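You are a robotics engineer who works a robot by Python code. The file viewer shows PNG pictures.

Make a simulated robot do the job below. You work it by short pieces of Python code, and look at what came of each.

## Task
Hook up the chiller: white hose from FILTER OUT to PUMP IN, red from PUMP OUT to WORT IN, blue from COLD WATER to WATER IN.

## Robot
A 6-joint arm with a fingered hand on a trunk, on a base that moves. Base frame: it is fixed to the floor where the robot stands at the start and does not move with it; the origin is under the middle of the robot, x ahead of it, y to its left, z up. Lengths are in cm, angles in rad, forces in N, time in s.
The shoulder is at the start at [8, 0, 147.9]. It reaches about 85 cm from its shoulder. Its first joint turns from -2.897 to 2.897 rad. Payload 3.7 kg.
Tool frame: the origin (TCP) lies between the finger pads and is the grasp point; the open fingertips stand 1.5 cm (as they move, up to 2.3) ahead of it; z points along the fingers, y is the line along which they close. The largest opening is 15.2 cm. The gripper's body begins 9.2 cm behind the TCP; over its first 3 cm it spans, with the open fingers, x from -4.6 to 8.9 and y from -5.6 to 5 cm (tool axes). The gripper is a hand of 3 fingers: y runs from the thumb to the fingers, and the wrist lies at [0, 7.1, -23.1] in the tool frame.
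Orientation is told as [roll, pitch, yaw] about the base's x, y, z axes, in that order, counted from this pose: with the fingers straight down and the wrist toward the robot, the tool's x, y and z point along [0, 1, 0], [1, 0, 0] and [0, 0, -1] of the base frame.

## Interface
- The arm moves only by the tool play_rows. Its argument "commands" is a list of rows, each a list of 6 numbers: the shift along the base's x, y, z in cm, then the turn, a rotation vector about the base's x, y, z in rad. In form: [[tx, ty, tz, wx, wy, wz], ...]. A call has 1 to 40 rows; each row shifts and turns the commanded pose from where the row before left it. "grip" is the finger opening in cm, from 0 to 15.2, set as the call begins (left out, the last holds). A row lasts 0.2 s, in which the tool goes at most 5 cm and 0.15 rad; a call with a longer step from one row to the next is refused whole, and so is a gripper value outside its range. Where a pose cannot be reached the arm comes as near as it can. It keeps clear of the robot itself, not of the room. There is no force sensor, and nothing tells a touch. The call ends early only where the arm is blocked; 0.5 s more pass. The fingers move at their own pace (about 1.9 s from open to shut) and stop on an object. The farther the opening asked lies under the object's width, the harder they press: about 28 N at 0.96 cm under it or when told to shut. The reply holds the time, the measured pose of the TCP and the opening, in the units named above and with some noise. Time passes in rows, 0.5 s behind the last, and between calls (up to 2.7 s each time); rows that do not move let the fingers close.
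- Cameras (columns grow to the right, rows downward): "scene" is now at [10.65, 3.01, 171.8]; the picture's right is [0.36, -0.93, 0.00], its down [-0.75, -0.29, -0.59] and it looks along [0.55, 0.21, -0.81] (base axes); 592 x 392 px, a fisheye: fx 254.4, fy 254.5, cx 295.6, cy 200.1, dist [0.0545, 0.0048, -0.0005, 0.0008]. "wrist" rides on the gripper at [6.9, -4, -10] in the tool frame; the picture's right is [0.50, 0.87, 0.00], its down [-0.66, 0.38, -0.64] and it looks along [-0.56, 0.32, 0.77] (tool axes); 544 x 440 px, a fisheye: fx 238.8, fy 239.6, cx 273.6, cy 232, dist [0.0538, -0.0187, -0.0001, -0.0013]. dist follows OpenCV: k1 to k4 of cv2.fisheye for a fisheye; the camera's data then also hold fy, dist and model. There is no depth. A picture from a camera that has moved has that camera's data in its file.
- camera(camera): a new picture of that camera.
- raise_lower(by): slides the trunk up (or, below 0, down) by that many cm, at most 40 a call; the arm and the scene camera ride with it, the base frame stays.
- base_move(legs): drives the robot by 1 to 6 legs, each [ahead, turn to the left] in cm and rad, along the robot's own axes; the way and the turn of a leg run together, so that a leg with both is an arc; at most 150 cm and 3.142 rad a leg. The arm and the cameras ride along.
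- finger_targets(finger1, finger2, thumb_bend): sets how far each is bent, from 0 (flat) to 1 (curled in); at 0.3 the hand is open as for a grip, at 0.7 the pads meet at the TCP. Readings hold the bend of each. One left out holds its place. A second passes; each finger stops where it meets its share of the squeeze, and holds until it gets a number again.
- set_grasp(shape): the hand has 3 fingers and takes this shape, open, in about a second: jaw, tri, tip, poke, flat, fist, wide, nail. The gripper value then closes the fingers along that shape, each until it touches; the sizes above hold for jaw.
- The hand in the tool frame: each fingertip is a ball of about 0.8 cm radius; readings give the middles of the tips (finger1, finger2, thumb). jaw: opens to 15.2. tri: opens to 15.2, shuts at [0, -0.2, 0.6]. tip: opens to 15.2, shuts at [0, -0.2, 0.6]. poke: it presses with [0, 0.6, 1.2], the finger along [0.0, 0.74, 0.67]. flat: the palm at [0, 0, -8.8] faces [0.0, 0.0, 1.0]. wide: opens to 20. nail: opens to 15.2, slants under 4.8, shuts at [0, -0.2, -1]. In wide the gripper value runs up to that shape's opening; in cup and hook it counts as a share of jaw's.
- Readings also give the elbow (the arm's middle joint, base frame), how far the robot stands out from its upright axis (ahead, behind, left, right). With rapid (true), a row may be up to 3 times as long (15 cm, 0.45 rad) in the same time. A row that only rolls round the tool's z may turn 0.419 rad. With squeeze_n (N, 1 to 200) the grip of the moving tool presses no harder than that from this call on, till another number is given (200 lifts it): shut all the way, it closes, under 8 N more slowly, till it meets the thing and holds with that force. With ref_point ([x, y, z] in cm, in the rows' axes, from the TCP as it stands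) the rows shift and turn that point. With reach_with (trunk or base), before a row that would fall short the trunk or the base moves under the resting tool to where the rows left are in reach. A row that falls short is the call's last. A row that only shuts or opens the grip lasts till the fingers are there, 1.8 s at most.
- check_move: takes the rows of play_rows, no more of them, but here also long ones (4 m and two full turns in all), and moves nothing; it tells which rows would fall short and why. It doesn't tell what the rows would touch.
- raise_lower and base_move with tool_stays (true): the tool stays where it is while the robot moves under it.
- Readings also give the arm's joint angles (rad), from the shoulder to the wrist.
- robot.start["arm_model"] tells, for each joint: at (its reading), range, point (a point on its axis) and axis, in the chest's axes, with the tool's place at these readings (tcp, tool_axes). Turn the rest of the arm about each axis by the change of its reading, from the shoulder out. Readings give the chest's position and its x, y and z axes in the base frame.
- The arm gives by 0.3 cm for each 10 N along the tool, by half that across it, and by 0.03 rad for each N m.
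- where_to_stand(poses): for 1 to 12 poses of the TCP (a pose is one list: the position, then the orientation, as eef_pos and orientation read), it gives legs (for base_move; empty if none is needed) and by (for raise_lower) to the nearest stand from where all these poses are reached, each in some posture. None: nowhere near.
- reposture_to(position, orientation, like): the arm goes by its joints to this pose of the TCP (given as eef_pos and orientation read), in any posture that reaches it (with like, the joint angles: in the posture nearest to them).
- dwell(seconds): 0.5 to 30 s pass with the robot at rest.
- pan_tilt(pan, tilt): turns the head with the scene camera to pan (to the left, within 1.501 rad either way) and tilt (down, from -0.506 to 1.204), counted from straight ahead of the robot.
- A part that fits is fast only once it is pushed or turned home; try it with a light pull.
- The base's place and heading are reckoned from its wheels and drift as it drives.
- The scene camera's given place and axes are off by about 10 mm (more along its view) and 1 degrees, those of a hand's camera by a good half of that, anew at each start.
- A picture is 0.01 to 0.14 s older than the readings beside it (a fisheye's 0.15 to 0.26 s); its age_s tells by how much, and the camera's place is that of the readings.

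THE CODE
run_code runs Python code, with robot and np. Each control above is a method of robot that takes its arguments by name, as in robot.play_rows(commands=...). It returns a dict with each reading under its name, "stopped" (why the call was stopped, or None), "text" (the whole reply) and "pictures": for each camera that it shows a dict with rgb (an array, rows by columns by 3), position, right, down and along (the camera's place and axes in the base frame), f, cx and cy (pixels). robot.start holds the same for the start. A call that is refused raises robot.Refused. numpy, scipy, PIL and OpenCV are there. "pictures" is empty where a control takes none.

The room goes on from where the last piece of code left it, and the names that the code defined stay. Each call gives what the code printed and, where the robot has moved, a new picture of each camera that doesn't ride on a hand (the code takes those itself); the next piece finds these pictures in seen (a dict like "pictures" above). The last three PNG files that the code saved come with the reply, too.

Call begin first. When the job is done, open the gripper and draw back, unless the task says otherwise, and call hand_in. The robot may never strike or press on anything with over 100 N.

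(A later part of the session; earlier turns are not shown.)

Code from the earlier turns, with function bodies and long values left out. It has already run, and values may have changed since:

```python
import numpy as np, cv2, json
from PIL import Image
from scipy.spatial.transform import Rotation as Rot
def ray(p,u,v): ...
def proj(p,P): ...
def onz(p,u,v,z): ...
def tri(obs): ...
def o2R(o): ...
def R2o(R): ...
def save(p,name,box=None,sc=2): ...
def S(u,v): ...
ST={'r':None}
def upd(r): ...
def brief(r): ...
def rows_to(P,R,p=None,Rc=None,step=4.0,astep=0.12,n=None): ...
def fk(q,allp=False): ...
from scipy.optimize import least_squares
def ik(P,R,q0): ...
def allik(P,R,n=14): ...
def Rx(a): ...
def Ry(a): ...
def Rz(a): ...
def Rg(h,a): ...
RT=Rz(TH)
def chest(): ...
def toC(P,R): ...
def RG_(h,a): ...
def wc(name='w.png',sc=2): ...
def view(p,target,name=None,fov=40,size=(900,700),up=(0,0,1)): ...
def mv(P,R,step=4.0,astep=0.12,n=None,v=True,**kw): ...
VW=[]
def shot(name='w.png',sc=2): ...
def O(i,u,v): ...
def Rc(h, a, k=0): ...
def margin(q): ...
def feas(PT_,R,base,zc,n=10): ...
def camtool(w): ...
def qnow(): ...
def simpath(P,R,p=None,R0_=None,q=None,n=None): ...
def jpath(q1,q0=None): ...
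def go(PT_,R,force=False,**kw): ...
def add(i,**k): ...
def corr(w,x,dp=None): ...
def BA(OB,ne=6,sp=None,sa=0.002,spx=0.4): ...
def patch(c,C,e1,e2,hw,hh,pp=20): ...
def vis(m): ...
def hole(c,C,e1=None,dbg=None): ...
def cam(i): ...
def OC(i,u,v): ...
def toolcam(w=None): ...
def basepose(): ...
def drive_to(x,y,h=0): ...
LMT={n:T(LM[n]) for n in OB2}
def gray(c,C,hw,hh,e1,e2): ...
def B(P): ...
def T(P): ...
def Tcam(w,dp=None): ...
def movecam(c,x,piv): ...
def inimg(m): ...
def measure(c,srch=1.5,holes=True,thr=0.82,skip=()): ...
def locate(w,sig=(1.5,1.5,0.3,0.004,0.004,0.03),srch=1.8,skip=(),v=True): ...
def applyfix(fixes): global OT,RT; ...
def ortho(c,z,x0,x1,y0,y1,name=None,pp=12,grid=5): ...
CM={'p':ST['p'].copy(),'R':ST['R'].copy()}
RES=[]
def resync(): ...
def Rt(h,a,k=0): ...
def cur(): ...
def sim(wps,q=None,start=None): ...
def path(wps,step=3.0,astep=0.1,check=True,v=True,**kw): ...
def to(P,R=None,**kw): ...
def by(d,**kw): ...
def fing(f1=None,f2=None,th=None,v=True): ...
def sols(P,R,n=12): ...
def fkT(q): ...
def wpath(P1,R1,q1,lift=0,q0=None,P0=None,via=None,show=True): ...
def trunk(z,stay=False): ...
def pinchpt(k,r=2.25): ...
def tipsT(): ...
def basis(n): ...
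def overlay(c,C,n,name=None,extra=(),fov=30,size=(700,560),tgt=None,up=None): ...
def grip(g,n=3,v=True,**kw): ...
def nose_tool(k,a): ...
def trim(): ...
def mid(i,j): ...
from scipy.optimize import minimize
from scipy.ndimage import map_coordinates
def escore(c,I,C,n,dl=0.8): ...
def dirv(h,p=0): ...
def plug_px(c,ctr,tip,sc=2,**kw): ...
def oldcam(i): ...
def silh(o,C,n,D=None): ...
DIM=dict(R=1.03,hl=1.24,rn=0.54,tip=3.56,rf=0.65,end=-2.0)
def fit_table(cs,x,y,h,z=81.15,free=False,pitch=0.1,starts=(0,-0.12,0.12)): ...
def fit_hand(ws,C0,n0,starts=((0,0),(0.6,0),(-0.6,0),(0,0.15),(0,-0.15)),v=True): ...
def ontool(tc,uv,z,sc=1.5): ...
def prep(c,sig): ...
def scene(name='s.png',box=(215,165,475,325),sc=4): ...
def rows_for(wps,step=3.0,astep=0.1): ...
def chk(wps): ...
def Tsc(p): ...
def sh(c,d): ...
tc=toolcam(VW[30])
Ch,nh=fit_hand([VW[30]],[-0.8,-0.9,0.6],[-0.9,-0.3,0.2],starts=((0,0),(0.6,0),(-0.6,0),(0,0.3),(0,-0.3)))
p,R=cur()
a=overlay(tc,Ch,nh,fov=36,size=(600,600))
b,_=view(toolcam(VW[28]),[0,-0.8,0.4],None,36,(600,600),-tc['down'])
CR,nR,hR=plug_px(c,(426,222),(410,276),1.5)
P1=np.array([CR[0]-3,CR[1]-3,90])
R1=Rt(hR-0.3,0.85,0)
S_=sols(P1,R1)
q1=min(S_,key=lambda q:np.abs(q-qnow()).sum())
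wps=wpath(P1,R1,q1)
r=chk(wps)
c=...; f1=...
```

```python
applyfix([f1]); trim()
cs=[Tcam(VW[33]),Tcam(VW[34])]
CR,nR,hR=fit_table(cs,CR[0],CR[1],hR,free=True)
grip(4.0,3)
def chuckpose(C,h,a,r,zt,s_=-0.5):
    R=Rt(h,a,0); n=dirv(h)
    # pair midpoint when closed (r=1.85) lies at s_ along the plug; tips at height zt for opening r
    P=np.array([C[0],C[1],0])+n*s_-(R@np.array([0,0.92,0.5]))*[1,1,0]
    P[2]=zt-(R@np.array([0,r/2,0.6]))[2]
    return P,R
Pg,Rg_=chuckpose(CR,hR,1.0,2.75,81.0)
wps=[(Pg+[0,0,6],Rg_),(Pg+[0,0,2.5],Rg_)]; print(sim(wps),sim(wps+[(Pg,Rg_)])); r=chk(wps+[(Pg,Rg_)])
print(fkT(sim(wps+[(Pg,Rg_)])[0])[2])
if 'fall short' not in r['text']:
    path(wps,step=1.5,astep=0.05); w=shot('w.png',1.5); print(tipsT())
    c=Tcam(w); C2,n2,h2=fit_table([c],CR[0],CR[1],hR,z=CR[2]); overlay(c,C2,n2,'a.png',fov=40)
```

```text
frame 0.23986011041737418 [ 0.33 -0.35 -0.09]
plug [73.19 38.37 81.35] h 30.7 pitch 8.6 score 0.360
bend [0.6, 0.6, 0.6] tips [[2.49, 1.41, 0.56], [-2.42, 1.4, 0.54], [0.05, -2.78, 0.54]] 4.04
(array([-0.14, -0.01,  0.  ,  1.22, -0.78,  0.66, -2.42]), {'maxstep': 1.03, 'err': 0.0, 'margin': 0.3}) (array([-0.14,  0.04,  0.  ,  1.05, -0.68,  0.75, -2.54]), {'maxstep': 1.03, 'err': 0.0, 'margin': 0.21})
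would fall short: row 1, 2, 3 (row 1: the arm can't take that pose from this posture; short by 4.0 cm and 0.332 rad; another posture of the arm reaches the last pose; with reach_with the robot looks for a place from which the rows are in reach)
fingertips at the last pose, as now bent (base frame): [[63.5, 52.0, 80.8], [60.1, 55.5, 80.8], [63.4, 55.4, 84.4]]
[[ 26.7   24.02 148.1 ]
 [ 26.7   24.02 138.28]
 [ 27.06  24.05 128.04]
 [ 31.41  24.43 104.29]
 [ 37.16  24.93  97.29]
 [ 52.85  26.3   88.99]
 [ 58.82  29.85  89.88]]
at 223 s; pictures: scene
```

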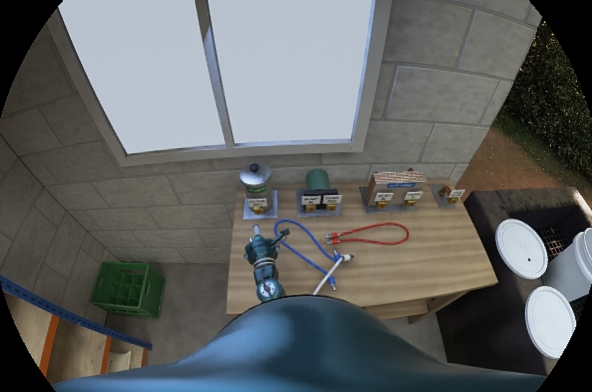

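```python
def rep(P,R,q1,v=True):
    q0=qnow(); Ps=np.array([fkT(q0+(q1-q0)*t)[0] for t in np.linspace(0,1,15)])
    if v: print('joint path TCP range',Ps.min(0),Ps.max(0))
    r=upd(robot.reposture_to(position=list(map(float,B(P))),orientation=list(map(float,R2o(RT@R))),like=list(map(float,q1))))
    CM['p']=B(P); CM['R']=RT@R; RES.clear()
    e=RT.T@(ST['p']-CM['p']); ea=RT.T@Rot.from_matrix(ST['R']@CM['R'].T).as_rotvec(); RES.append(np.r_[e,ea])
    print('at',T(ST['p']),'e',e,'ea',np.degrees(ea),'q',r['joint angles'],'stop',r['stopped'],'chest z',r['chest position'][2]); return r
def near(S_,q): return min(S_,key=lambda x:np.abs(x-q).sum())
P1=Pg+[0,0,6]; q1=near(sols(P1,Rg_),np.array([-0.14,-0.01,0,1.22,-0.78,0.66,-2.42])); print(q1)
rep(P1,Rg_,q1)
to(Pg+[0,0,2.5],Rg_,step=1.5); w=shot('w.png',1.5); print(tipsT())
c=Tcam(w); C2,n2,h2=fit_table([c],CR[0],CR[1],hR,z=CR[2]); overlay(c,C2,n2,'a.png',fov=40);
```

```text
[-0.14 -0.06  0.    1.42 -0.94  0.56 -2.22]
joint path TCP range [70.34 35.21 86.56] [72.82 38.38 89.96]
at [72.85 38.16 88.61] e [0.03 0.01 0.13] ea [ 0.02  0.21 -0.24] q [-0.145, -0.059, 0.0, 1.415, -0.939, 0.553, -2.22] stop None chest z 138.18
at [72.84 38.05 85.03] e [ 0.01 -0.1   0.05] ea [ 0.04 -0.37 -0.22] q [-0.141, -0.012, 0.0, 1.213, -0.763, 0.665, -2.436] stop None
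view 35
[[73.86 35.76 83.54]
 [71.36 39.98 83.55]
 [74.53 39.   87.09]]
plug [73.2  38.34 81.35] h 32.9 pitch 5.7 score 0.322
at 226 s; pictures: scene, w.png, a.png
```

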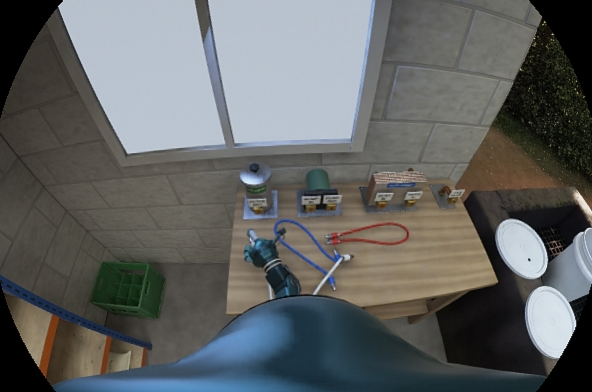

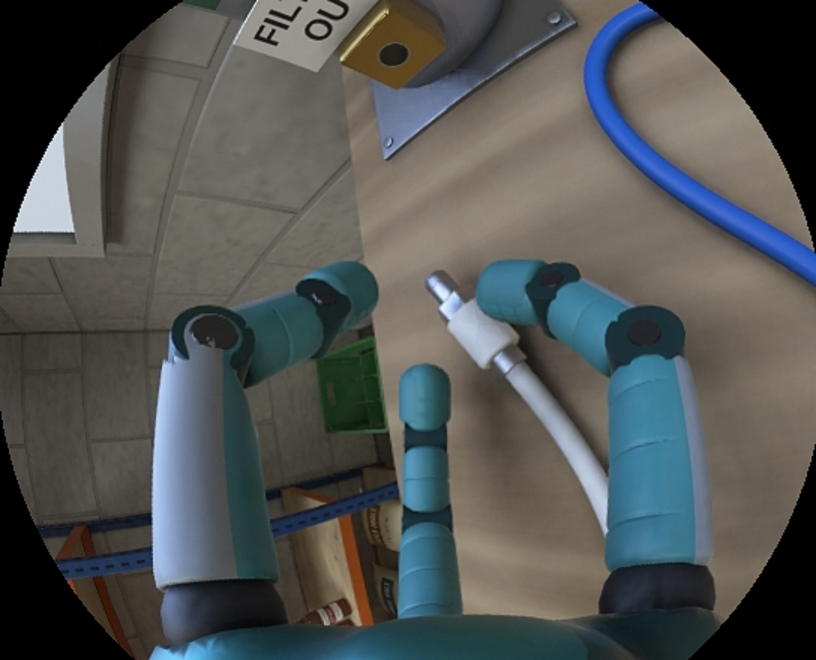

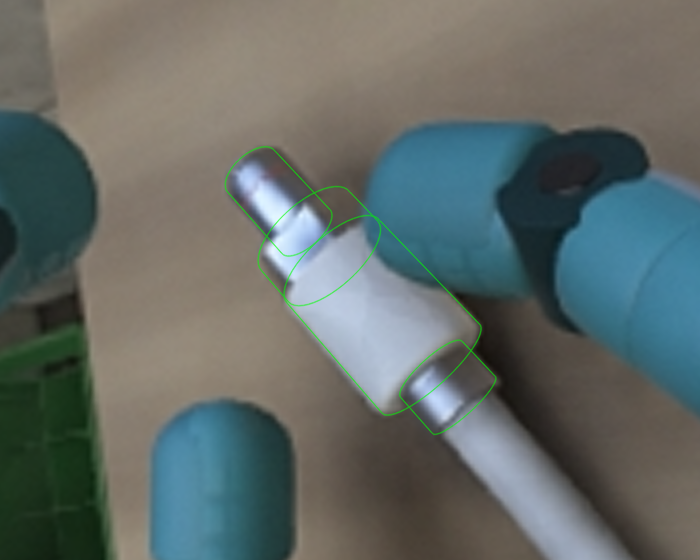

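```python
to(Pg,Rg_,step=0.6); print(tipsT())
grip(2.9,3); to(Pg+[0,0,-0.3],Rg_); print(tipsT(),ST['r']['fingertips'])
grip(0,6,squeeze_n=15); print(tipsT())
w=shot(None); tc=toolcam(w)
n0=Rg_.T@dirv(hR); C0=Rg_.T@(CR-cur()[0]); print('expected',C0,n0)
Ch,nh=fit_hand([w],C0,n0); a=overlay(tc,Ch,nh,fov=40,size=(600,600))
by([0,0,2],step=0.7); r=upd(robot.dwell(seconds=2)); print(r['fingertips'])
w=shot(None); tc=toolcam(w); Ch,nh=fit_hand([w],Ch,nh); b=overlay(tc,Ch,nh,fov=40,size=(600,600))
Image.fromarray(np.hstack([a,b])).save('a.png')
```

```text
at [72.79 38.3  82.52] e [-0.03  0.14  0.04] ea [-0.05 -0.23 -0.22] q [-0.147, 0.038, 0.0, 1.042, -0.667, 0.754, -2.562] stop None
[[73.81 36.   81.03]
 [71.31 40.23 81.04]
 [74.5  39.25 84.57]]
bend [0.63, 0.63, 0.62] tips [[1.88, 1.15, 0.56], [-2.0, 1.08, 0.67], [0.09, -2.31, 0.6]] 2.93
at [72.78 38.36 82.24] e [-0.05  0.21  0.06] ea [ 0.04 -0.31 -0.17] q [-0.147, 0.045, 0.0, 1.021, -0.656, 0.766, -2.574] stop None
[[73.61 36.67 80.97]
 [71.75 40.08 80.96]
 [74.33 39.17 83.87]] [[1.88, 1.15, 0.56], [-2.0, 1.08, 0.67], [0.09, -2.31, 0.6]]
bend [0.65, 0.65, 0.67] tips [[1.55, 0.85, 0.61], [-1.62, 0.89, 0.63], [-0.01, -1.04, 0.43]] 1.75
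[[73.7  36.82 81.17]
 [72.1  39.56 81.11]
 [73.66 38.61 82.85]]
view 36
expected [0.   0.47 0.81] [ 0.   -0.54  0.84]
score 0.3640 C [-1.15  1.66  1.65] n [0.134, -0.848, 0.513] tip [-0.67 -1.36  3.47]
score 0.3639 C [-1.15  1.66  1.65] n [0.134, -0.845, 0.518] tip [-0.67 -1.34  3.49]
score 0.3506 C [-1.27  1.5   2.06] n [-0.085, -0.589, 0.804] tip [-1.58 -0.59  4.92]
at [72.84 38.25 84.23] e [0.02 0.1  0.05] ea [-0.04 -0.29 -0.38] q [-0.147, 0.005, 0.0, 1.157, -0.728, 0.691, -2.482] stop None
[[1.55, 0.85, 0.61], [-1.62, 0.89, 0.63], [-0.01, -1.04, 0.43]]
view 37
score 0.3498 C [-1.07  1.5   1.64] n [0.109, -0.896, 0.43] tip [-0.68 -1.69  3.17]
score 0.3498 C [-1.07  1.5   1.63] n [0.109, -0.897, 0.429] tip [-0.68 -1.7   3.16]
score 0.3498 C [-1.07  1.5   1.64] n [0.109, -0.897, 0.429] tip [-0.68 -1.69  3.17]
at 235 s; pictures: scene, a.png
```

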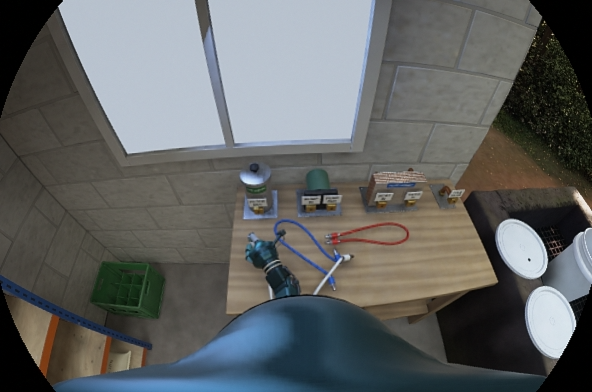

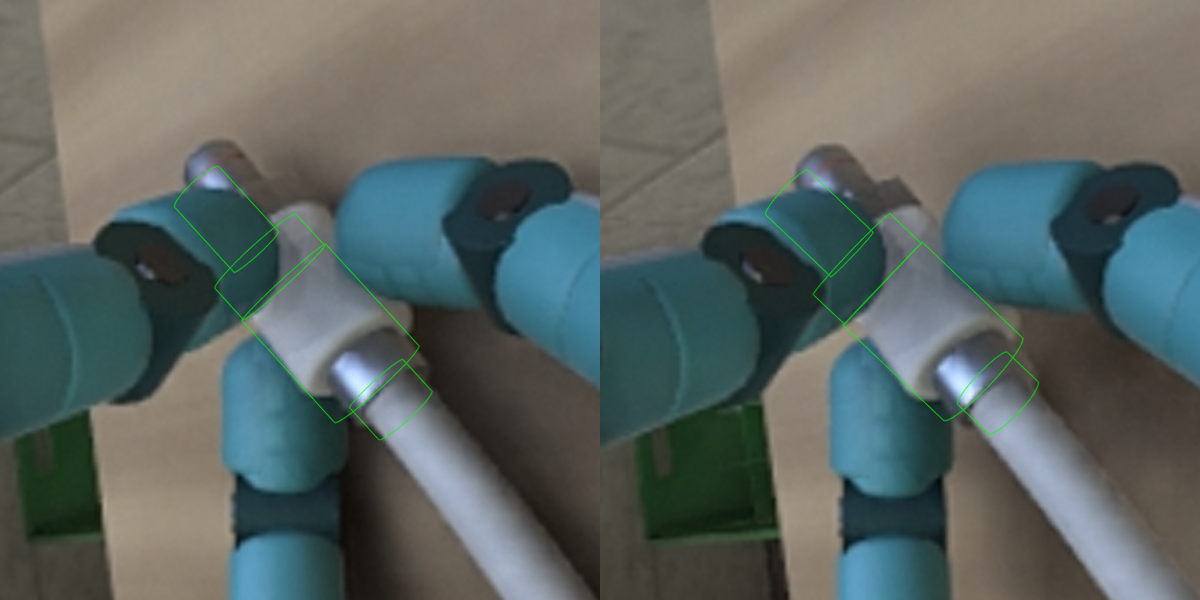

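```python
def tealmask(rgb):
    I=cv2.GaussianBlur(rgb.astype(np.float32),(0,0),0.7); r_,g_,b_=I[...,0]+8,I[...,1]+8,I[...,2]+8
    return ((g_/r_>1.27)&(b_/g_<1.32))|((g_<50)&(g_/r_>1.08)&(b_/g_<1.3))
def silh(o,C,n,D=None):
    D=D or DIM
    v=o-C; s0=v@n; vp=v-s0*n; d=np.linalg.norm(vp); a=vp/d; b=np.cross(n,a); P=[];N=[];Wt=[]
    for (ss,r,wt) in [(np.linspace(-1.0,1.1,11),D['R'],1.0),(np.linspace(2.55,3.2,5),D['rn'],1.0),(np.linspace(-1.92,-1.6,3),D['rf'],0.7)]:
        ca=r/d; sa=np.sqrt(1-ca**2)
        for sg in(1,-1):
            nr=ca*a+sg*sa*b
            for s_ in ss: P.append(C+n*s_+r*nr); N.append(nr); Wt.append(wt)
    def arc(s_,r,ths,wt,sd):
        for t in ths:
            rad=sd*np.cos(t)*a+np.sin(t)*b; tg=np.cross(n,rad); X=C+n*s_+r*rad; nr=np.cross(tg,X-o); nr/=np.linalg.norm(nr)
            P.append(X); N.append(nr if nr@n*np.sign(s_)>0 else -nr); Wt.append(wt)
    arc(D['hl']-0.02,D['R']-.03,np.linspace(-1.3,1.3,9),0.6,1)
    arc(D['tip']-0.04,D['rn']-.13,np.linspace(-1.2,1.2,7),1.0,1 if s0<3.6 else -1)
    arc(D['end'],D['rf'],np.linspace(-1.1,1.1,5),0.4,1)
    if s0<-1.2:
        arc(-D['hl'],D['rf'],np.linspace(-1.3,1.3,7),0.7,1); arc(-D['hl']+0.05,D['R']-.06,[-1.35,-1.15,-.95,.95,1.15,1.35],0.8,-1)
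    else: arc(-D['hl']+0.06,D['R']-.04,np.linspace(-1.3,1.3,9),0.6,1)
    return np.array(P),np.array(N),np.array(Wt)
def escore(c,I,C,n,dl=0.8,sel=None):
    P,N,Wt=silh(c['position'],C,n); uv=proj(c,P); nv=proj(c,P+0.05*N)-uv; nv/=np.linalg.norm(nv,axis=1)[:,None]+1e-9
    def sm(q): return np.stack([map_coordinates(I[...,k],[q[:,1],q[:,0]],order=1,mode='nearest') for k in range(3)],1)
    g=np.linalg.norm(sm(uv+dl*nv)-sm(uv-dl*nv),axis=1)
    if sel is not None and len(sel)==len(Wt): Wt=Wt*sel
    return (Wt*np.sqrt(np.minimum(g,0.25)+0.003)).sum()/Wt.sum()
def prep(c,sig):
    L=np.log(cv2.GaussianBlur(c['rgb'].astype(np.float32),(0,0),sig)+12); g=L.mean(2)
    return np.dstack([(L[...,0]-L[...,2])*1.0,(L[...,0]-L[...,1])*0.8,g*0.35])
def linedist(p,C,n): d=p-C; return np.linalg.norm(d-(d@n)*n)
def fit_chuck(w,C0,n0,tips=None,wprior=0.004,v=True,coarse=True):
    c=toolcam(w); tips=np.array(ST['r']['fingertips'] if tips is None else tips)
    M=cv2.dilate(tealmask(c['rgb']).astype(np.uint8),np.ones((3,3),np.uint8))
    C=np.array(C0,float); n=np.array(n0,float)/np.linalg.norm(n0)
    for sig,dl,st in (((1.5,1.5,0.12),) if coarse else ())+((0.9,1.0,0.06),(0.6,0.8,0.03)):
        I=prep(c,sig); P,N,Wt=silh(c['position'],C,n); ui=proj(c,P-0.16*N).round().astype(int); sel=(M[ui[:,1],ui[:,0]]==0)*1.0
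        e1,e2=basis(n)
        def un(X): m=n+X[3]/3*e1+X[4]/3*e2; return C+X[:3],m/np.linalg.norm(m)
        def f(X):
            Cx,nx=un(X); ds=np.array([linedist(t,Cx,nx) for t in tips])
            return -escore(c,I,Cx,nx,dl,sel)+wprior*(((ds[0]-ds[1])/0.12)**2+((ds[2]-ds[:2].mean())/0.3)**2+(nx[0]/0.12)**2)
        o=minimize(f,np.zeros(5),method='Nelder-Mead',options=dict(initial_simplex=np.vstack([np.zeros(5),st*np.eye(5)]),xatol=0.002,fatol=1e-5)); C,n=un(o.x)
    if v: print('score %.3f'%-o.fun,'C',C,'n',np.round(n,3).tolist(),'a_eff %.1f'%np.degrees(np.arctan2(n[2],-n[1])),'tip',C+n*3.56,'d',np.array([linedist(t,C,n) for t in tips]),'s',(tips-C)@n)
    return C,n
for i in (36,37):
    for dC in ([0,0,0],[0,0.15,0.15],[0,0.15,-0.15]):
        Ch,nh=fit_chuck(VW[i],C0+dC,n0)
a=overlay(tc,Ch,nh,fov=28,size=(700,700)); t2=dict(tc); t2['rgb']=np.where(tealmask(tc['rgb'])[...,None],0,tc['rgb']).astype(np.uint8)
Image.fromarray(np.hstack([a,view(t2,Ch+nh*0.8,None,28,(700,700),-tc['down'])[0]])).save('a.png')
```

```text
score 0.388 C [-0.01  0.61  0.71] n [-0.022, -0.588, 0.808] a_eff 53.9 tip [-0.09 -1.49  3.58] d [1.56 1.63 1.49] s [-0.26 -0.19  0.75]
score 0.388 C [-0.01  0.61  0.71] n [-0.022, -0.589, 0.808] a_eff 53.9 tip [-0.09 -1.49  3.58] d [1.56 1.63 1.49] s [-0.26 -0.19  0.75]
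score 0.379 C [-0.03  0.6   0.7 ] n [-0.051, -0.594, 0.803] a_eff 53.5 tip [-0.22 -1.51  3.56] d [1.58 1.61 1.48] s [-0.3  -0.15  0.76]
score 0.367 C [-0.04  0.58  0.72] n [-0.018, -0.564, 0.825] a_eff 55.6 tip [-0.1  -1.43  3.66] d [1.59 1.6  1.5 ] s [-0.28 -0.23  0.67]
score 0.367 C [-0.03  0.57  0.72] n [-0.018, -0.564, 0.825] a_eff 55.6 tip [-0.1  -1.44  3.66] d [1.58 1.61 1.49] s [-0.27 -0.22  0.67]
score 0.367 C [-0.03  0.57  0.71] n [-0.02, -0.564, 0.826] a_eff 55.7 tip [-0.1  -1.44  3.65] d [1.58 1.61 1.49] s [-0.27 -0.22  0.67]
at 235 s; pictures: a.png
```

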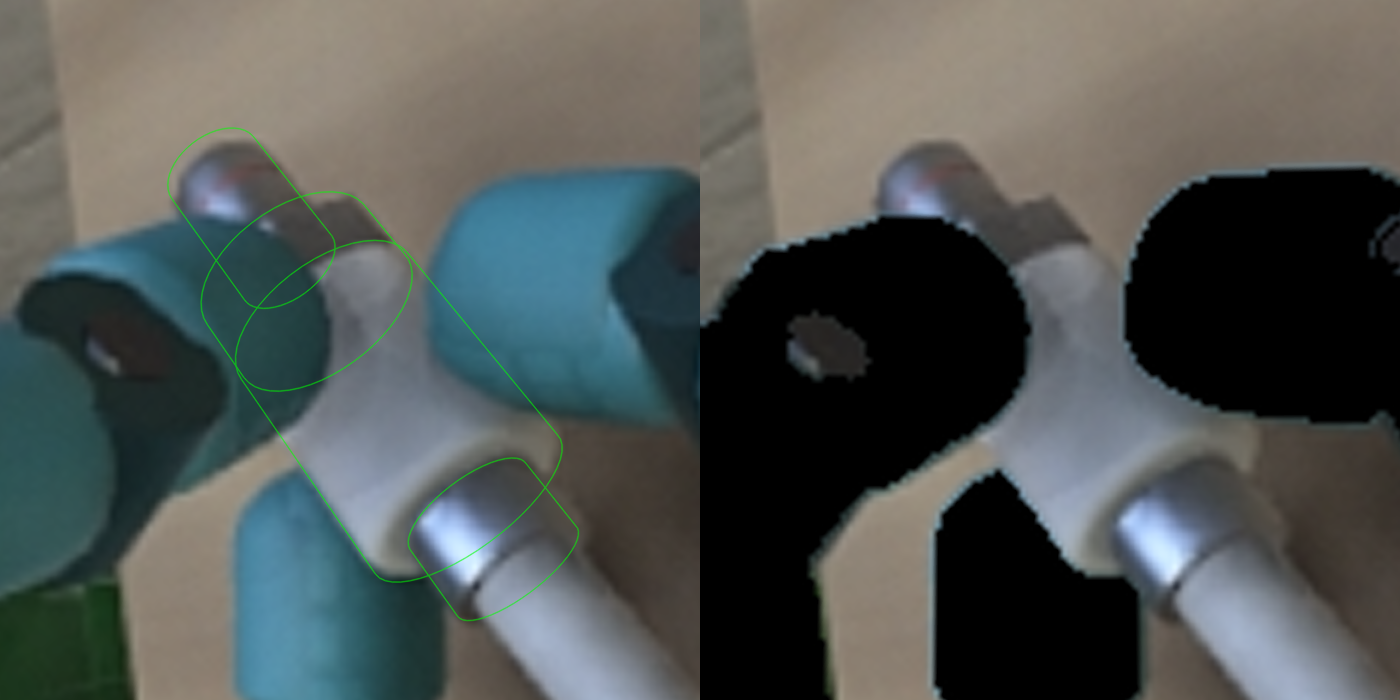

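```python
c=Tcam(VW[34]); A=onz(c,459/1.5,78/1.5,80.27); Bq=onz(c,349/1.5,212/1.5,80.27); print(A,Bq,np.degrees(np.arctan2(-(Bq-A)[0],(Bq-A)[1])))
c=Tcam(VW[35]); A=onz(c,578/1.5,24/1.5,80.27); Bq=onz(c,386/1.5,158/1.5,80.27); print(A,Bq,np.degrees(np.arctan2(-(Bq-A)[0],(Bq-A)[1])))
c=oldcam(10); A=onz(c,386/2,228/2,80.27); Bq=onz(c,389/2,385/2,80.27); print(A,Bq,np.degrees(np.arctan2(-(Bq-A)[0],(Bq-A)[1])))
for k in LMT: print(k,LMT[k],end='; ')
def align(nh,axis,h,roll=0):
    a=np.arctan2(nh[2],-nh[1]); R=Rt(h,a,0); v=R@nh; x=np.cross(v,axis); 
    Rr=Rot.from_rotvec(x/max(np.linalg.norm(x),1e-9)*np.arcsin(np.linalg.norm(x))).as_matrix()
    return Rot.from_rotvec(axis*roll).as_matrix()@Rr@R
def pose_for(Ch,nh,hole_,h,gap,roll=0,pitch=0):
    ax=dirv(h,pitch); R=align(nh,ax,h,roll); return hole_-dirv(h)*gap-R@(Ch+nh*3.56),R
print()
for gap in (6,-1.6): print(sols(*pose_for(Ch,nh,LMT['hF'],0.03,gap)))
```

```text
[85.99 29.8  80.27] [85.8  43.42 80.27] 0.7989168632822093
[85.93 29.61 80.27] [85.99 43.62 80.27] -0.23434210249194182
[86.89 30.13 80.27] [85.72 43.65 80.27] 4.977190547114141
hPO [85.85  8.66 85.49]; hPI [85.73 16.67 85.51]; hF [85.48 36.73 85.5 ]; hW [ 86.13 -11.86  85.48]; PO0 [87.07  6.5  88.65]; PO1 [87.04 10.82 88.66]; PO2 [87.07  6.51 90.69]; PO3 [87.03 10.84 90.68]; PI0 [87.03 14.63 88.6 ]; PI1 [86.95 18.8  88.57]; PI2 [86.99 14.41 90.68]; PI3 [86.93 18.88 90.65]; F0 [86.78 34.19 88.63]; F1 [86.67 38.59 88.66]; F2 [86.77 34.27 90.69]; F3 [86.7  38.59 90.72]; W0 [ 87.38 -13.89  88.58]; W1 [87.49 -9.5  88.2 ]; W2 [ 87.35 -13.97  90.68]; W3 [87.32 -9.44 90.3 ]; 
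[array([-0.49,  0.03,  0.  ,  1.26,  0.87,  0.57,  2.31]), array([-0.49,  0.03,  0.  ,  1.26, -2.27, -0.57, -0.83])]
[array([-0.41,  0.28,  0.  ,  0.92,  0.66,  0.58,  2.53]), array([-0.41,  0.28,  0.  ,  0.92, -2.49, -0.58, -0.61])]
at 235 s; pictures: none, as the robot has not moved
```

```python
by([0,0,3.5],step=1)
P1,R1=pose_for(Ch,nh,LMT['hF']+[0,0,1.0],0.01,7.5); q1=near(sols(P1,R1),np.array([-.49,.03,0,1.26,-2.27,-.57,-.83]))
q0=qnow(); print(np.array([np.r_[fkT(q0+(q1-q0)*t)[0],fkT(q0+(q1-q0)*t)[1]@nh] for t in np.linspace(0,1,7)]))
```

```text
at [72.83 37.96 87.66] e [ 0.01 -0.2  -0.02] ea [-0.04 -0.29 -0.38] q [-0.141, -0.052, 0.0, 1.368, -0.883, 0.586, -2.288] stop None
[[72.8  38.01 87.57  0.85  0.52  0.03]
 [71.61 38.58 83.35  0.86  0.49 -0.16]
 [70.92 37.98 80.68  0.87  0.4  -0.29]
 [70.98 36.89 79.73  0.9   0.28 -0.34]
 [71.77 35.94 80.56  0.94  0.16 -0.3 ]
 [73.   35.69 83.15  0.98  0.06 -0.19]
 [74.15 36.6  87.37  1.    0.01 -0.  ]]
at 239 s; pictures: scene
```

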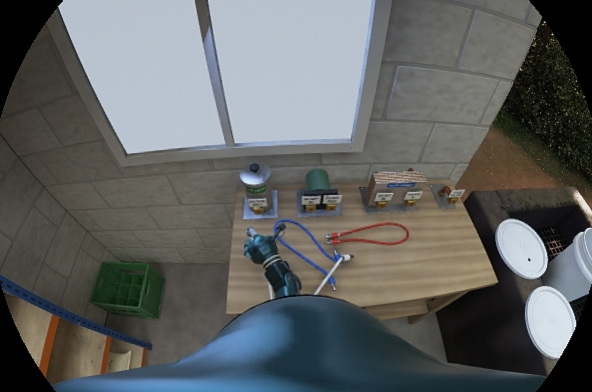

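```python
def jsteps(P1,R1,q1,n=3,lift=0):
    q0=qnow(); P0=cur()[0]; out=[]; q=q0.copy()
    for i in range(1,n):
        t=i/n; P=P0+(np.array(P1)-P0)*t+np.sin(np.pi*t)*np.array([0,0,lift]); qq=q0+(q1-q0)*t
        def f(x):
            z=qq.copy(); z[[0,1,3]]=x; return fkT(z)[0]-P
        qq[[0,1,3]]=least_squares(f,q[[0,1,3]]).x; q=qq; p,R,_=fkT(q); out.append((p,R,q.copy()))
    out.append((np.array(P1,float),R1,q1)); qa=q0
    for p,R,q in out:
        Ps=np.array([fkT(qa+(q-qa)*t)[0] for t in np.linspace(0,1,9)]); print('q',q,'range',Ps.min(0),Ps.max(0)); qa=q
    return out
js=jsteps(P1,R1,q1,3,lift=1.5)
for p_,R_,q_ in js: rep(p_,R_,q_,v=False)
w=shot('w.png',1.5); print(ST['r']['fingertips']); Ch,nh=fit_chuck(w,Ch,nh); c,f1=locate(w)
```

```text
q [-0.26 -0.08  0.    1.58 -1.3   0.19 -1.85] range [72.7  37.64 87.31] [73.27 38.37 88.88]
q [-0.42 -0.07  0.    1.57 -1.72 -0.2  -1.41] range [73.21 37.12 87.91] [73.71 37.64 88.88]
q [-0.54 -0.02  0.    1.35 -2.14 -0.59 -0.96] range [73.71 36.28 87.09] [74.15 37.12 88.77]
at [73.2  37.52 88.96] e [-0.07 -0.12  0.08] ea [0.15 0.08 0.01] q [-0.257, -0.079, 0.0, 1.58, -1.299, 0.19, -1.848] stop None chest z 138.18
at [73.6  37.15 88.91] e [-0.11  0.04  0.13] ea [ 0.03 -0.36  0.01] q [-0.415, -0.066, 0.0, 1.569, -1.765, -0.204, -1.365] stop None chest z 138.18
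at [74.28 36.7  87.32] e [ 0.12  0.1  -0.05] ea [-0.1   0.06 -0.17] q [-0.539, -0.014, 0.0, 1.347, -2.136, -0.597, -0.97] stop None chest z 138.18
view 38
[[1.55, 0.85, 0.61], [-1.55, 0.87, 0.53], [-0.02, -1.03, 0.41]]
score 0.322 C [-0.03  0.53  0.6 ] n [-0.063, -0.641, 0.765] a_eff 50.1 tip [-0.25 -1.75  3.32] d [1.59 1.55 1.32] s [-0.3  -0.18  0.85]
locate n 5 rms 0.16 shift [ 0.03  0.16 -0.15] deg [-0.1  -0.06 -0.23]
at 247 s; pictures: scene, w.png
```

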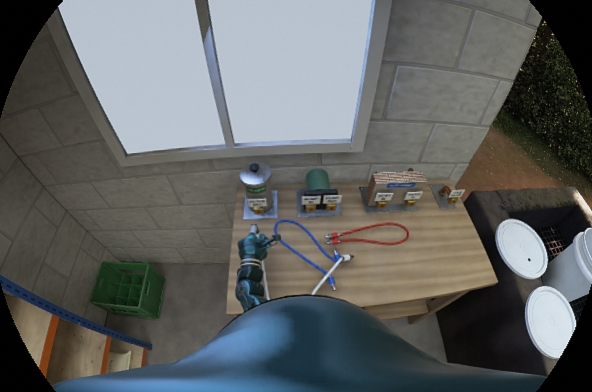

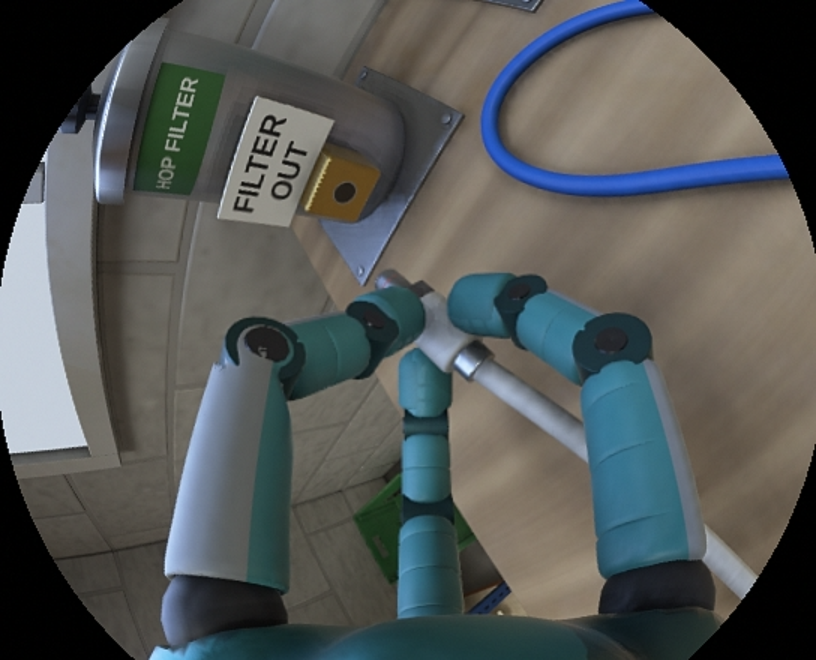

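```python
def fit_multi(w,C0,n0,das=(-0.25,-0.12,0,0.12),dhs=(-0.12,0,0.12),**kw):
    import io,contextlib; res=[]
    for da in das:
        for dh in dhs:
            n=Rx(-da)@np.array(n0)+[dh,0,0]; n/=np.linalg.norm(n)
            b=io.StringIO()
            with contextlib.redirect_stdout(b): C,n=fit_chuck(w,C0,n,**kw)
            t=b.getvalue(); res.append((float(t.split()[1]),C,n,t))
    res.sort(key=lambda t:-t[0])
    for t in res[:2]: print(t[3],end='')
    return res[0][1],res[0][2]
Ch,nh=fit_multi(VW[38],Ch,nh); a=overlay(toolcam(VW[38]),Ch,nh,fov=28,size=(600,600))
r=upd(robot.dwell(seconds=6)); print(r['fingertips']); w=shot(None); Ch,nh=fit_multi(w,Ch,nh,das=(-0.1,0,0.1))
Image.fromarray(np.hstack([a,overlay(toolcam(w),Ch,nh,fov=28,size=(600,600))])).save('a.png')
```

```text
score 0.397 C [-0.03  0.73  0.91] n [-0.095, -0.701, 0.707] a_eff 45.3 tip [-0.37 -1.77  3.42] d [1.55 1.56 1.6 ] s [-0.45 -0.22  0.88]
score 0.397 C [-0.03  0.73  0.91] n [-0.095, -0.702, 0.706] a_eff 45.2 tip [-0.37 -1.77  3.43] d [1.55 1.56 1.61] s [-0.45 -0.23  0.88]
[[1.25, 0.75, 0.53], [-1.42, 0.96, 0.45], [0.01, -0.06, -0.19]]
view 39
score 0.383 C [-0.14  0.94  1.4 ] n [-0.126, -0.839, 0.529] a_eff 32.3 tip [-0.59 -2.04  3.28] d [1.58 1.55 1.88] s [-0.47 -0.35 -0.02]
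score 0.355 C [-0.12  0.61  0.87] n [-0.028, -0.822, 0.569] a_eff 34.7 tip [-0.22 -2.32  2.9 ] d [1.38 1.32 1.26] s [-0.35 -0.49 -0.06]
at 256 s; pictures: scene, a.png
```

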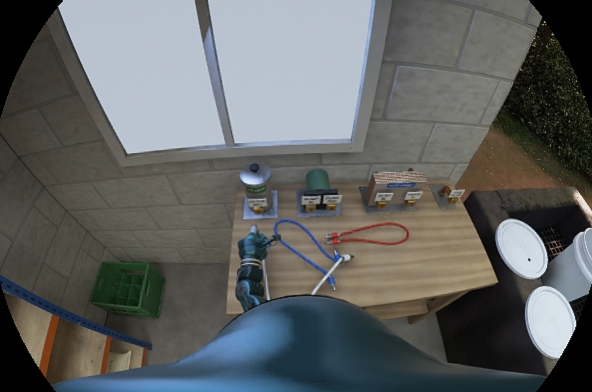

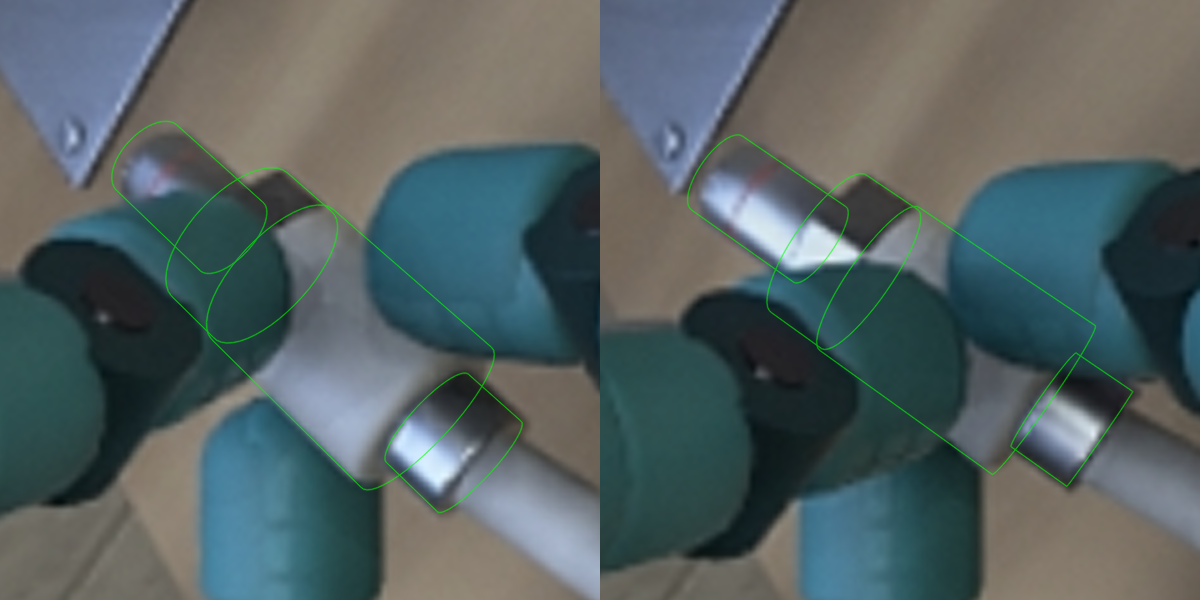

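```python
p,R=cur()
to([73.5,38,82.9],Rt(0.0,0.85,0),step=2); print(tipsT(),ST['r']['fingertips'])
grip(3.0,3); grip(4.0,3); by([-0.5,0,3.0],step=1)
w=shot('w.png',1.5)
```

```text
at [73.66 38.02 83.05] e [0.16 0.02 0.15] ea [ 0.19 -0.23  0.2 ] q [-0.569, 0.038, 0.0, 1.213, -2.056, -0.585, -0.995] stop None
[[73.57 36.78 82.13]
 [73.37 39.45 82.03]
 [73.56 38.01 83.22]] [[1.25, 0.75, 0.53], [-1.42, 0.96, 0.45], [0.01, -0.06, -0.19]]
bend [0.62, 0.62, 0.62] tips [[2.04, 1.24, 0.57], [-2.0, 1.17, 0.62], [0.0, -2.33, 0.65]] 2.92
bend [0.6, 0.59, 0.6] tips [[2.35, 1.42, 0.55], [-2.39, 1.38, 0.55], [-0.03, -2.76, 0.59]] 3.86
at [72.96 37.97 85.92] e [-0.04 -0.03  0.02] ea [ 0.23 -0.11  0.07] q [-0.576, -0.012, 0.0, 1.388, -1.864, -0.545, -1.216] stop None
view 40
at 263 s; pictures: scene, w.png
```

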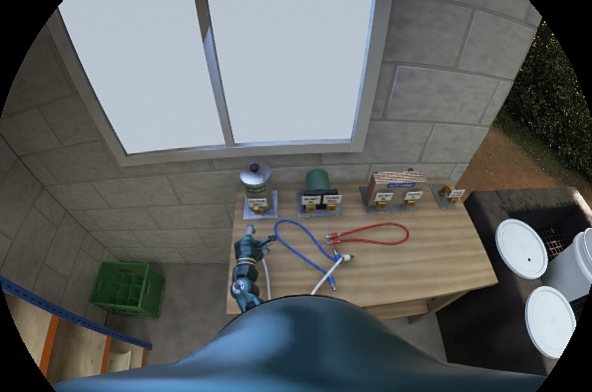

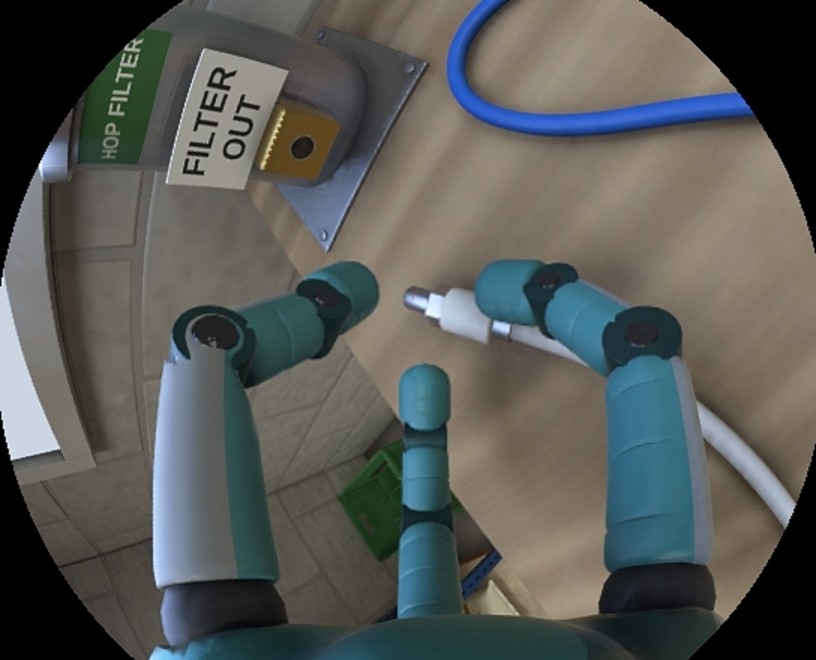

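```python
def fit_table(cs,x,y,h,z=81.2,free=False,pitch=0.12,starts=(0,-0.12,0.12)):
    def un(X): return np.array([X[0],X[1],X[3] if free else z]),dirv(X[2]/4,X[4]/4 if free else pitch)
    II={sig:[prep(c,sig) for c in cs] for sig in(1.5,0.7)}; best=None
    Ms=[cv2.dilate(tealmask(c['rgb']).astype(np.uint8),np.ones((3,3),np.uint8)) for c in cs]
    for dh in starts:
        X=np.array([x,y,(h+dh)*4]+([z,pitch*4] if free else []))
        for sig,dl,st in((1.5,1.5,0.25),(0.7,0.8,0.08)):
            sels=[]
            for c,M in zip(cs,Ms):
                P,N,Wt=silh(c['position'],*un(X)); ui=proj(c,P-0.16*N).round().astype(int); sels.append((M[np.clip(ui[:,1],0,439),np.clip(ui[:,0],0,543)]==0)+1e-6)
            o=minimize(lambda X:-sum(escore(c,I,*un(X),dl,se) for c,I,se in zip(cs,II[sig],sels))+(0.003*((X[3]-z)/0.2)**2+0.003*((X[4]/4-pitch)/0.08)**2 if free else 0),X,method='Nelder-Mead',options=dict(initial_simplex=np.vstack([X,X+st*np.eye(len(X))]),xatol=0.005,fatol=1e-5)); X=o.x
        if best is None or o.fun<best.fun: best=o
    X=best.x; C,n=un(X); print('plug',C,'h %.1f pitch %.1f score %.3f'%(np.degrees(X[2]/4),np.degrees(np.arcsin(n[2])),-best.fun/len(cs))); return C,n,X[2]/4
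c=Tcam(VW[40]); CR,nR,hR=plug_px(c,(466,316),(406,297),1.5)
Pg,Rg_=chuckpose(CR,hR,1.0,2.75,80.9)
P1=Pg+[0,0,5]; S_=sols(P1,Rg_); print(S_)
overlay(c,CR,nR,'a.png',size=(500,400));
```

```text
plug [74.19 38.62 81.2 ] h 28.1 pitch 6.9 score 0.368
[array([-0.18, -0.03,  0.  ,  1.34,  2.37, -0.53,  0.74]), array([-0.18, -0.03,  0.  ,  1.34, -0.77,  0.53, -2.4 ])]
at 263 s; pictures: a.png
```

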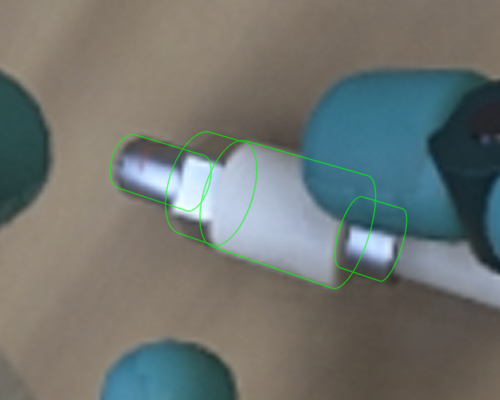

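```python
by([0,0,2])
q1=near(S_,np.array([-0.18,-0.03,0,1.34,-0.77,0.53,-2.4]))
for p_,R_,q_ in jsteps(P1,Rg_,q1,3,lift=1.5): rep(p_,R_,q_,v=False)
w=shot(None); CR,nR,hR=fit_table([Tcam(VW[40]),Tcam(w)],CR[0],CR[1],hR,free=True)
Pg,Rg_=chuckpose(CR,hR,1.0,2.2,80.9,s_=-0.4)
to(Pg+[0,0,0.5],Rg_,step=1.0); grip(2.9,3)
for dz in (0,-0.15,-0.3,-0.45):
    to(Pg+[0,0,dz],Rg_); print(dz,tipsT()[:2,2],ST['r']['fingertips'])
```

```text
at [72.92 38.06 87.99] e [-0.08  0.06  0.09] ea [ 0.23 -0.11  0.07] q [-0.576, -0.031, 0.0, 1.492, -1.724, -0.527, -1.379] stop None
q [-0.42 -0.07  0.    1.61 -1.41 -0.17 -1.72] range [73.07 37.93 87.7 ] [73.27 38.14 89.03]
q [-0.28 -0.07  0.    1.56 -1.09  0.18 -2.06] range [73.23 38.14 88.34] [73.54 38.36 89.03]
q [-0.18 -0.03  0.    1.34 -0.77  0.53 -2.4 ] range [73.49 38.28 87.35] [73.82 38.77 88.85]
at [73.15 38.26 89.01] e [-0.13  0.12 -0.02] ea [-0.02  0.27 -0.08] q [-0.426, -0.066, 0.0, 1.609, -1.37, -0.176, -1.752] stop None chest z 138.18
at [73.42 38.14 88.72] e [-0.12 -0.14 -0.14] ea [-0.27  0.04  0.05] q [-0.278, -0.07, 0.0, 1.567, -1.164, 0.175, -1.986] stop None chest z 138.01
at [73.79 38.39 87.43] e [-0.02 -0.03  0.05] ea [ 0.14 -0.19  0.13] q [-0.18, -0.03, 0.0, 1.346, -0.785, 0.532, -2.379] stop None chest z 137.99
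view 41
plug [74.15 38.62 81.1 ] h 27.1 pitch 10.4 score 0.367
at [74.01 38.43 82.78] e [ 0.15 -0.04  0.13] ea [ 0.11 -0.14 -0.22] q [-0.201, 0.045, 0.0, 1.058, -0.529, 0.677, -2.669] stop None
bend [0.63, 0.63, 0.62] tips [[1.88, 1.1, 0.55], [-1.85, 1.13, 0.57], [0.0, -2.2, 0.59]] 2.83
at [73.82 38.49 82.21] e [-0.04  0.02  0.06] ea [ 0.16 -0.18  0.  ] q [-0.202, 0.054, 0.0, 1.025, -0.51, 0.696, -2.693] stop None
0 [80.93 80.93] [[2.01, 1.13, 0.6], [-1.99, 1.13, 0.61], [0.04, -2.33, 0.64]]
at [73.84 38.42 82.31] e [-0.02 -0.05  0.31] ea [ 0.1  -0.33 -0.25] q [-0.202, 0.059, 0.0, 1.011, -0.504, 0.707, -2.698] stop None
-0.15 [81.15 81.1 ] [[1.91, 1.02, 0.56], [-1.92, 1.12, 0.48], [0.04, -2.33, 0.64]]
at [73.84 38.41 82.32] e [-0.02 -0.06  0.47] ea [ 0.1  -0.33 -0.13] q [-0.202, 0.061, 0.0, 1.005, -0.503, 0.71, -2.702] stop None
-0.3 [81.16 81.11] [[1.91, 1.02, 0.56], [-1.92, 1.12, 0.48], [0.04, -2.33, 0.64]]
at [73.82 38.4  82.34] e [-0.04 -0.08  0.64] ea [ 0.31 -0.61 -0.15] q [-0.201, 0.063, 0.0, 1.0, -0.501, 0.716, -2.704] stop None
-0.45 [81.14 81.12] [[1.92, 1.05, 0.58], [-1.87, 1.06, 0.6], [0.04, -2.33, 0.64]]
at 273 s; pictures: scene
```

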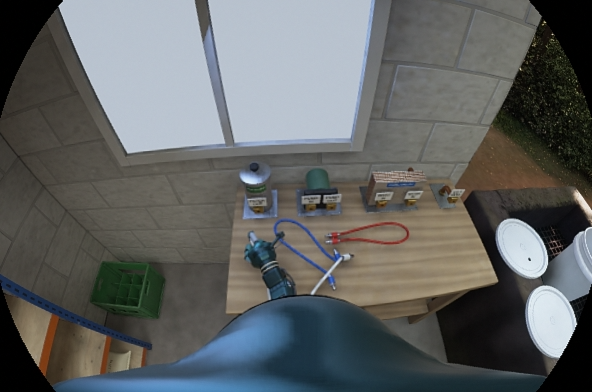

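```python
to(Pg+[0,0,0.0],Rg_)
fing(0.65,0.65); to(Pg+[0,0,-0.12],Rg_); fing(0.665,0.665); print(tipsT())
w=shot(None); n0=Rg_.T@dirv(hR,0.1); C0=Rg_.T@(CR-cur()[0]); print('expected',C0,n0)
Ch,nh=fit_multi(w,C0,n0,das=(-0.1,0,0.1),dhs=(0,),wprior=0.0005); a=overlay(toolcam(w),Ch,nh,fov=28,size=(600,600))
Image.fromarray(a).save('a.png')
```

```text
at [73.91 38.45 82.43] e [ 0.05 -0.03  0.28] ea [ 0.16 -0.31 -0.21] q [-0.201, 0.056, 0.0, 1.021, -0.511, 0.7, -2.69] stop None
bend [0.64, 0.64, 0.62] tips [[1.55, 0.86, 0.57], [-1.69, 0.99, 0.64], [0.04, -2.33, 0.64]]
at [73.91 38.53 81.96] e [ 0.05  0.05 -0.07] ea [ 0.05 -0.17 -0.2 ] q [-0.202, 0.059, 0.0, 1.009, -0.506, 0.705, -2.698] stop None
bend [0.64, 0.64, 0.62] tips [[1.62, 0.91, 0.75], [-1.61, 0.84, 0.83], [0.04, -2.33, 0.64]]
[[74.59 37.06 81.04]
 [73.23 39.99 81.06]
 [75.35 39.21 83.83]]
view 42
expected [0.   0.61 0.78] [-0.   -0.62  0.78]
score 0.391 C [0.12 0.51 0.57] n [-0.054, -0.654, 0.754] a_eff 49.1 tip [-0.07 -1.82  3.25] d [1.55 1.78 2.1 ] s [-0.21  0.08  1.92]
score 0.391 C [0.12 0.51 0.57] n [-0.054, -0.654, 0.755] a_eff 49.1 tip [-0.07 -1.82  3.25] d [1.55 1.78 2.1 ] s [-0.21  0.08  1.92]
at 277 s; pictures: scene, a.png
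```

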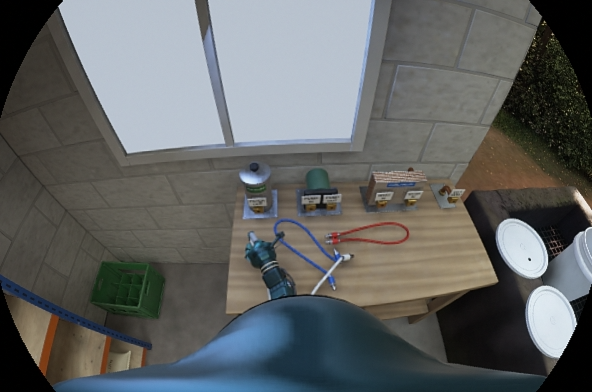

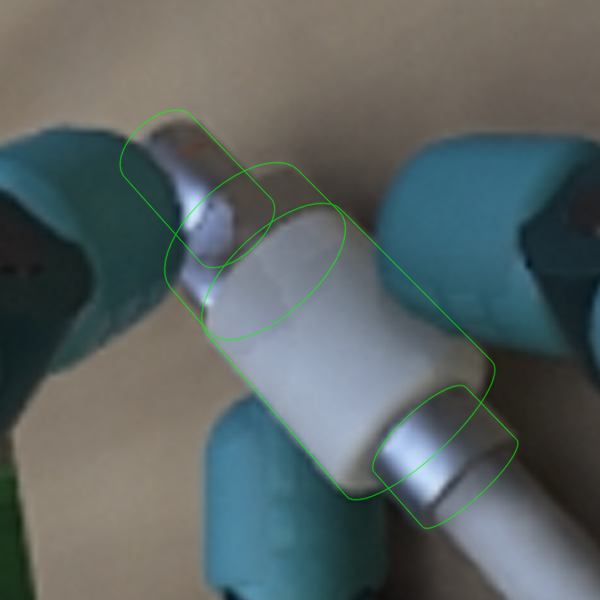

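```python
fing(None,None,0.665)
by([0,0,4.3],step=1)
ims=[]
for i in range(4):
    w=shot(None); r=upd(robot.dwell(seconds=0.5)); print(r['time'],r['fingertips'])
    Ch,nh=fit_multi(w,Ch,nh,das=(-0.1,0,0.1),dhs=(0,))
    if i in(0,3): ims.append(overlay(toolcam(w),Ch,nh,fov=28,size=(600,600)))
    if i<3: robot.dwell(seconds=4)
Image.fromarray(np.hstack(ims)).save('a.png')
```

```text
bend [0.64, 0.64, 0.66] tips [[1.62, 0.91, 0.75], [-1.61, 0.84, 0.83], [0.08, -1.62, 0.73]]
at [73.82 38.59 86.38] e [-0.04  0.12  0.05] ea [ 0.11 -0.07 -0.23] q [-0.204, -0.021, 0.0, 1.292, -0.661, 0.532, -2.508] stop None
view 43
279.9 [[1.68, 0.95, 0.94], [-1.61, 0.84, 0.83], [0.01, -1.59, 0.53]]
score 0.375 C [0.05 0.62 0.76] n [-0.056, -0.723, 0.688] a_eff 43.6 tip [-0.15 -1.96  3.21] d [1.66 1.67 1.69] s [-0.21 -0.02  1.44]
score 0.375 C [0.05 0.61 0.76] n [-0.056, -0.723, 0.688] a_eff 43.6 tip [-0.15 -1.96  3.21] d [1.66 1.67 1.69] s [-0.21 -0.02  1.44]
view 44
284.9 [[1.68, 0.95, 0.94], [-1.61, 0.84, 0.83], [0.01, -1.59, 0.53]]
score 0.376 C [0.05 0.61 0.76] n [-0.059, -0.725, 0.686] a_eff 43.4 tip [-0.16 -1.97  3.2 ] d [1.67 1.67 1.68] s [-0.21 -0.01  1.45]
score 0.376 C [0.05 0.61 0.75] n [-0.059, -0.725, 0.686] a_eff 43.4 tip [-0.16 -1.97  3.19] d [1.66 1.68 1.67] s [-0.21 -0.01  1.45]
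view 45
289.9 [[1.68, 0.95, 0.94], [-1.61, 0.84, 0.83], [0.01, -1.59, 0.53]]
score 0.375 C [0.05 0.61 0.75] n [-0.059, -0.726, 0.685] a_eff 43.3 tip [-0.16 -1.97  3.19] d [1.66 1.68 1.67] s [-0.21 -0.01  1.45]
score 0.373 C [0.03 0.61 0.75] n [-0.075, -0.725, 0.684] a_eff 43.3 tip [-0.23 -1.97  3.18] d [1.67 1.66 1.67] s [-0.24  0.01  1.45]
view 46
294.9 [[1.68, 0.95, 0.94], [-1.61, 0.84, 0.83], [0.01, -1.59, 0.53]]
score 0.376 C [0.05 0.61 0.75] n [-0.06, -0.724, 0.687] a_eff 43.5 tip [-0.16 -1.96  3.2 ] d [1.66 1.68 1.68] s [-0.21 -0.01  1.44]
score 0.376 C [0.05 0.61 0.75] n [-0.061, -0.723, 0.688] a_eff 43.5 tip [-0.16 -1.96  3.2 ] d [1.66 1.68 1.68] s [-0.21 -0.01  1.44]
at 295 s; pictures: scene, a.png
```

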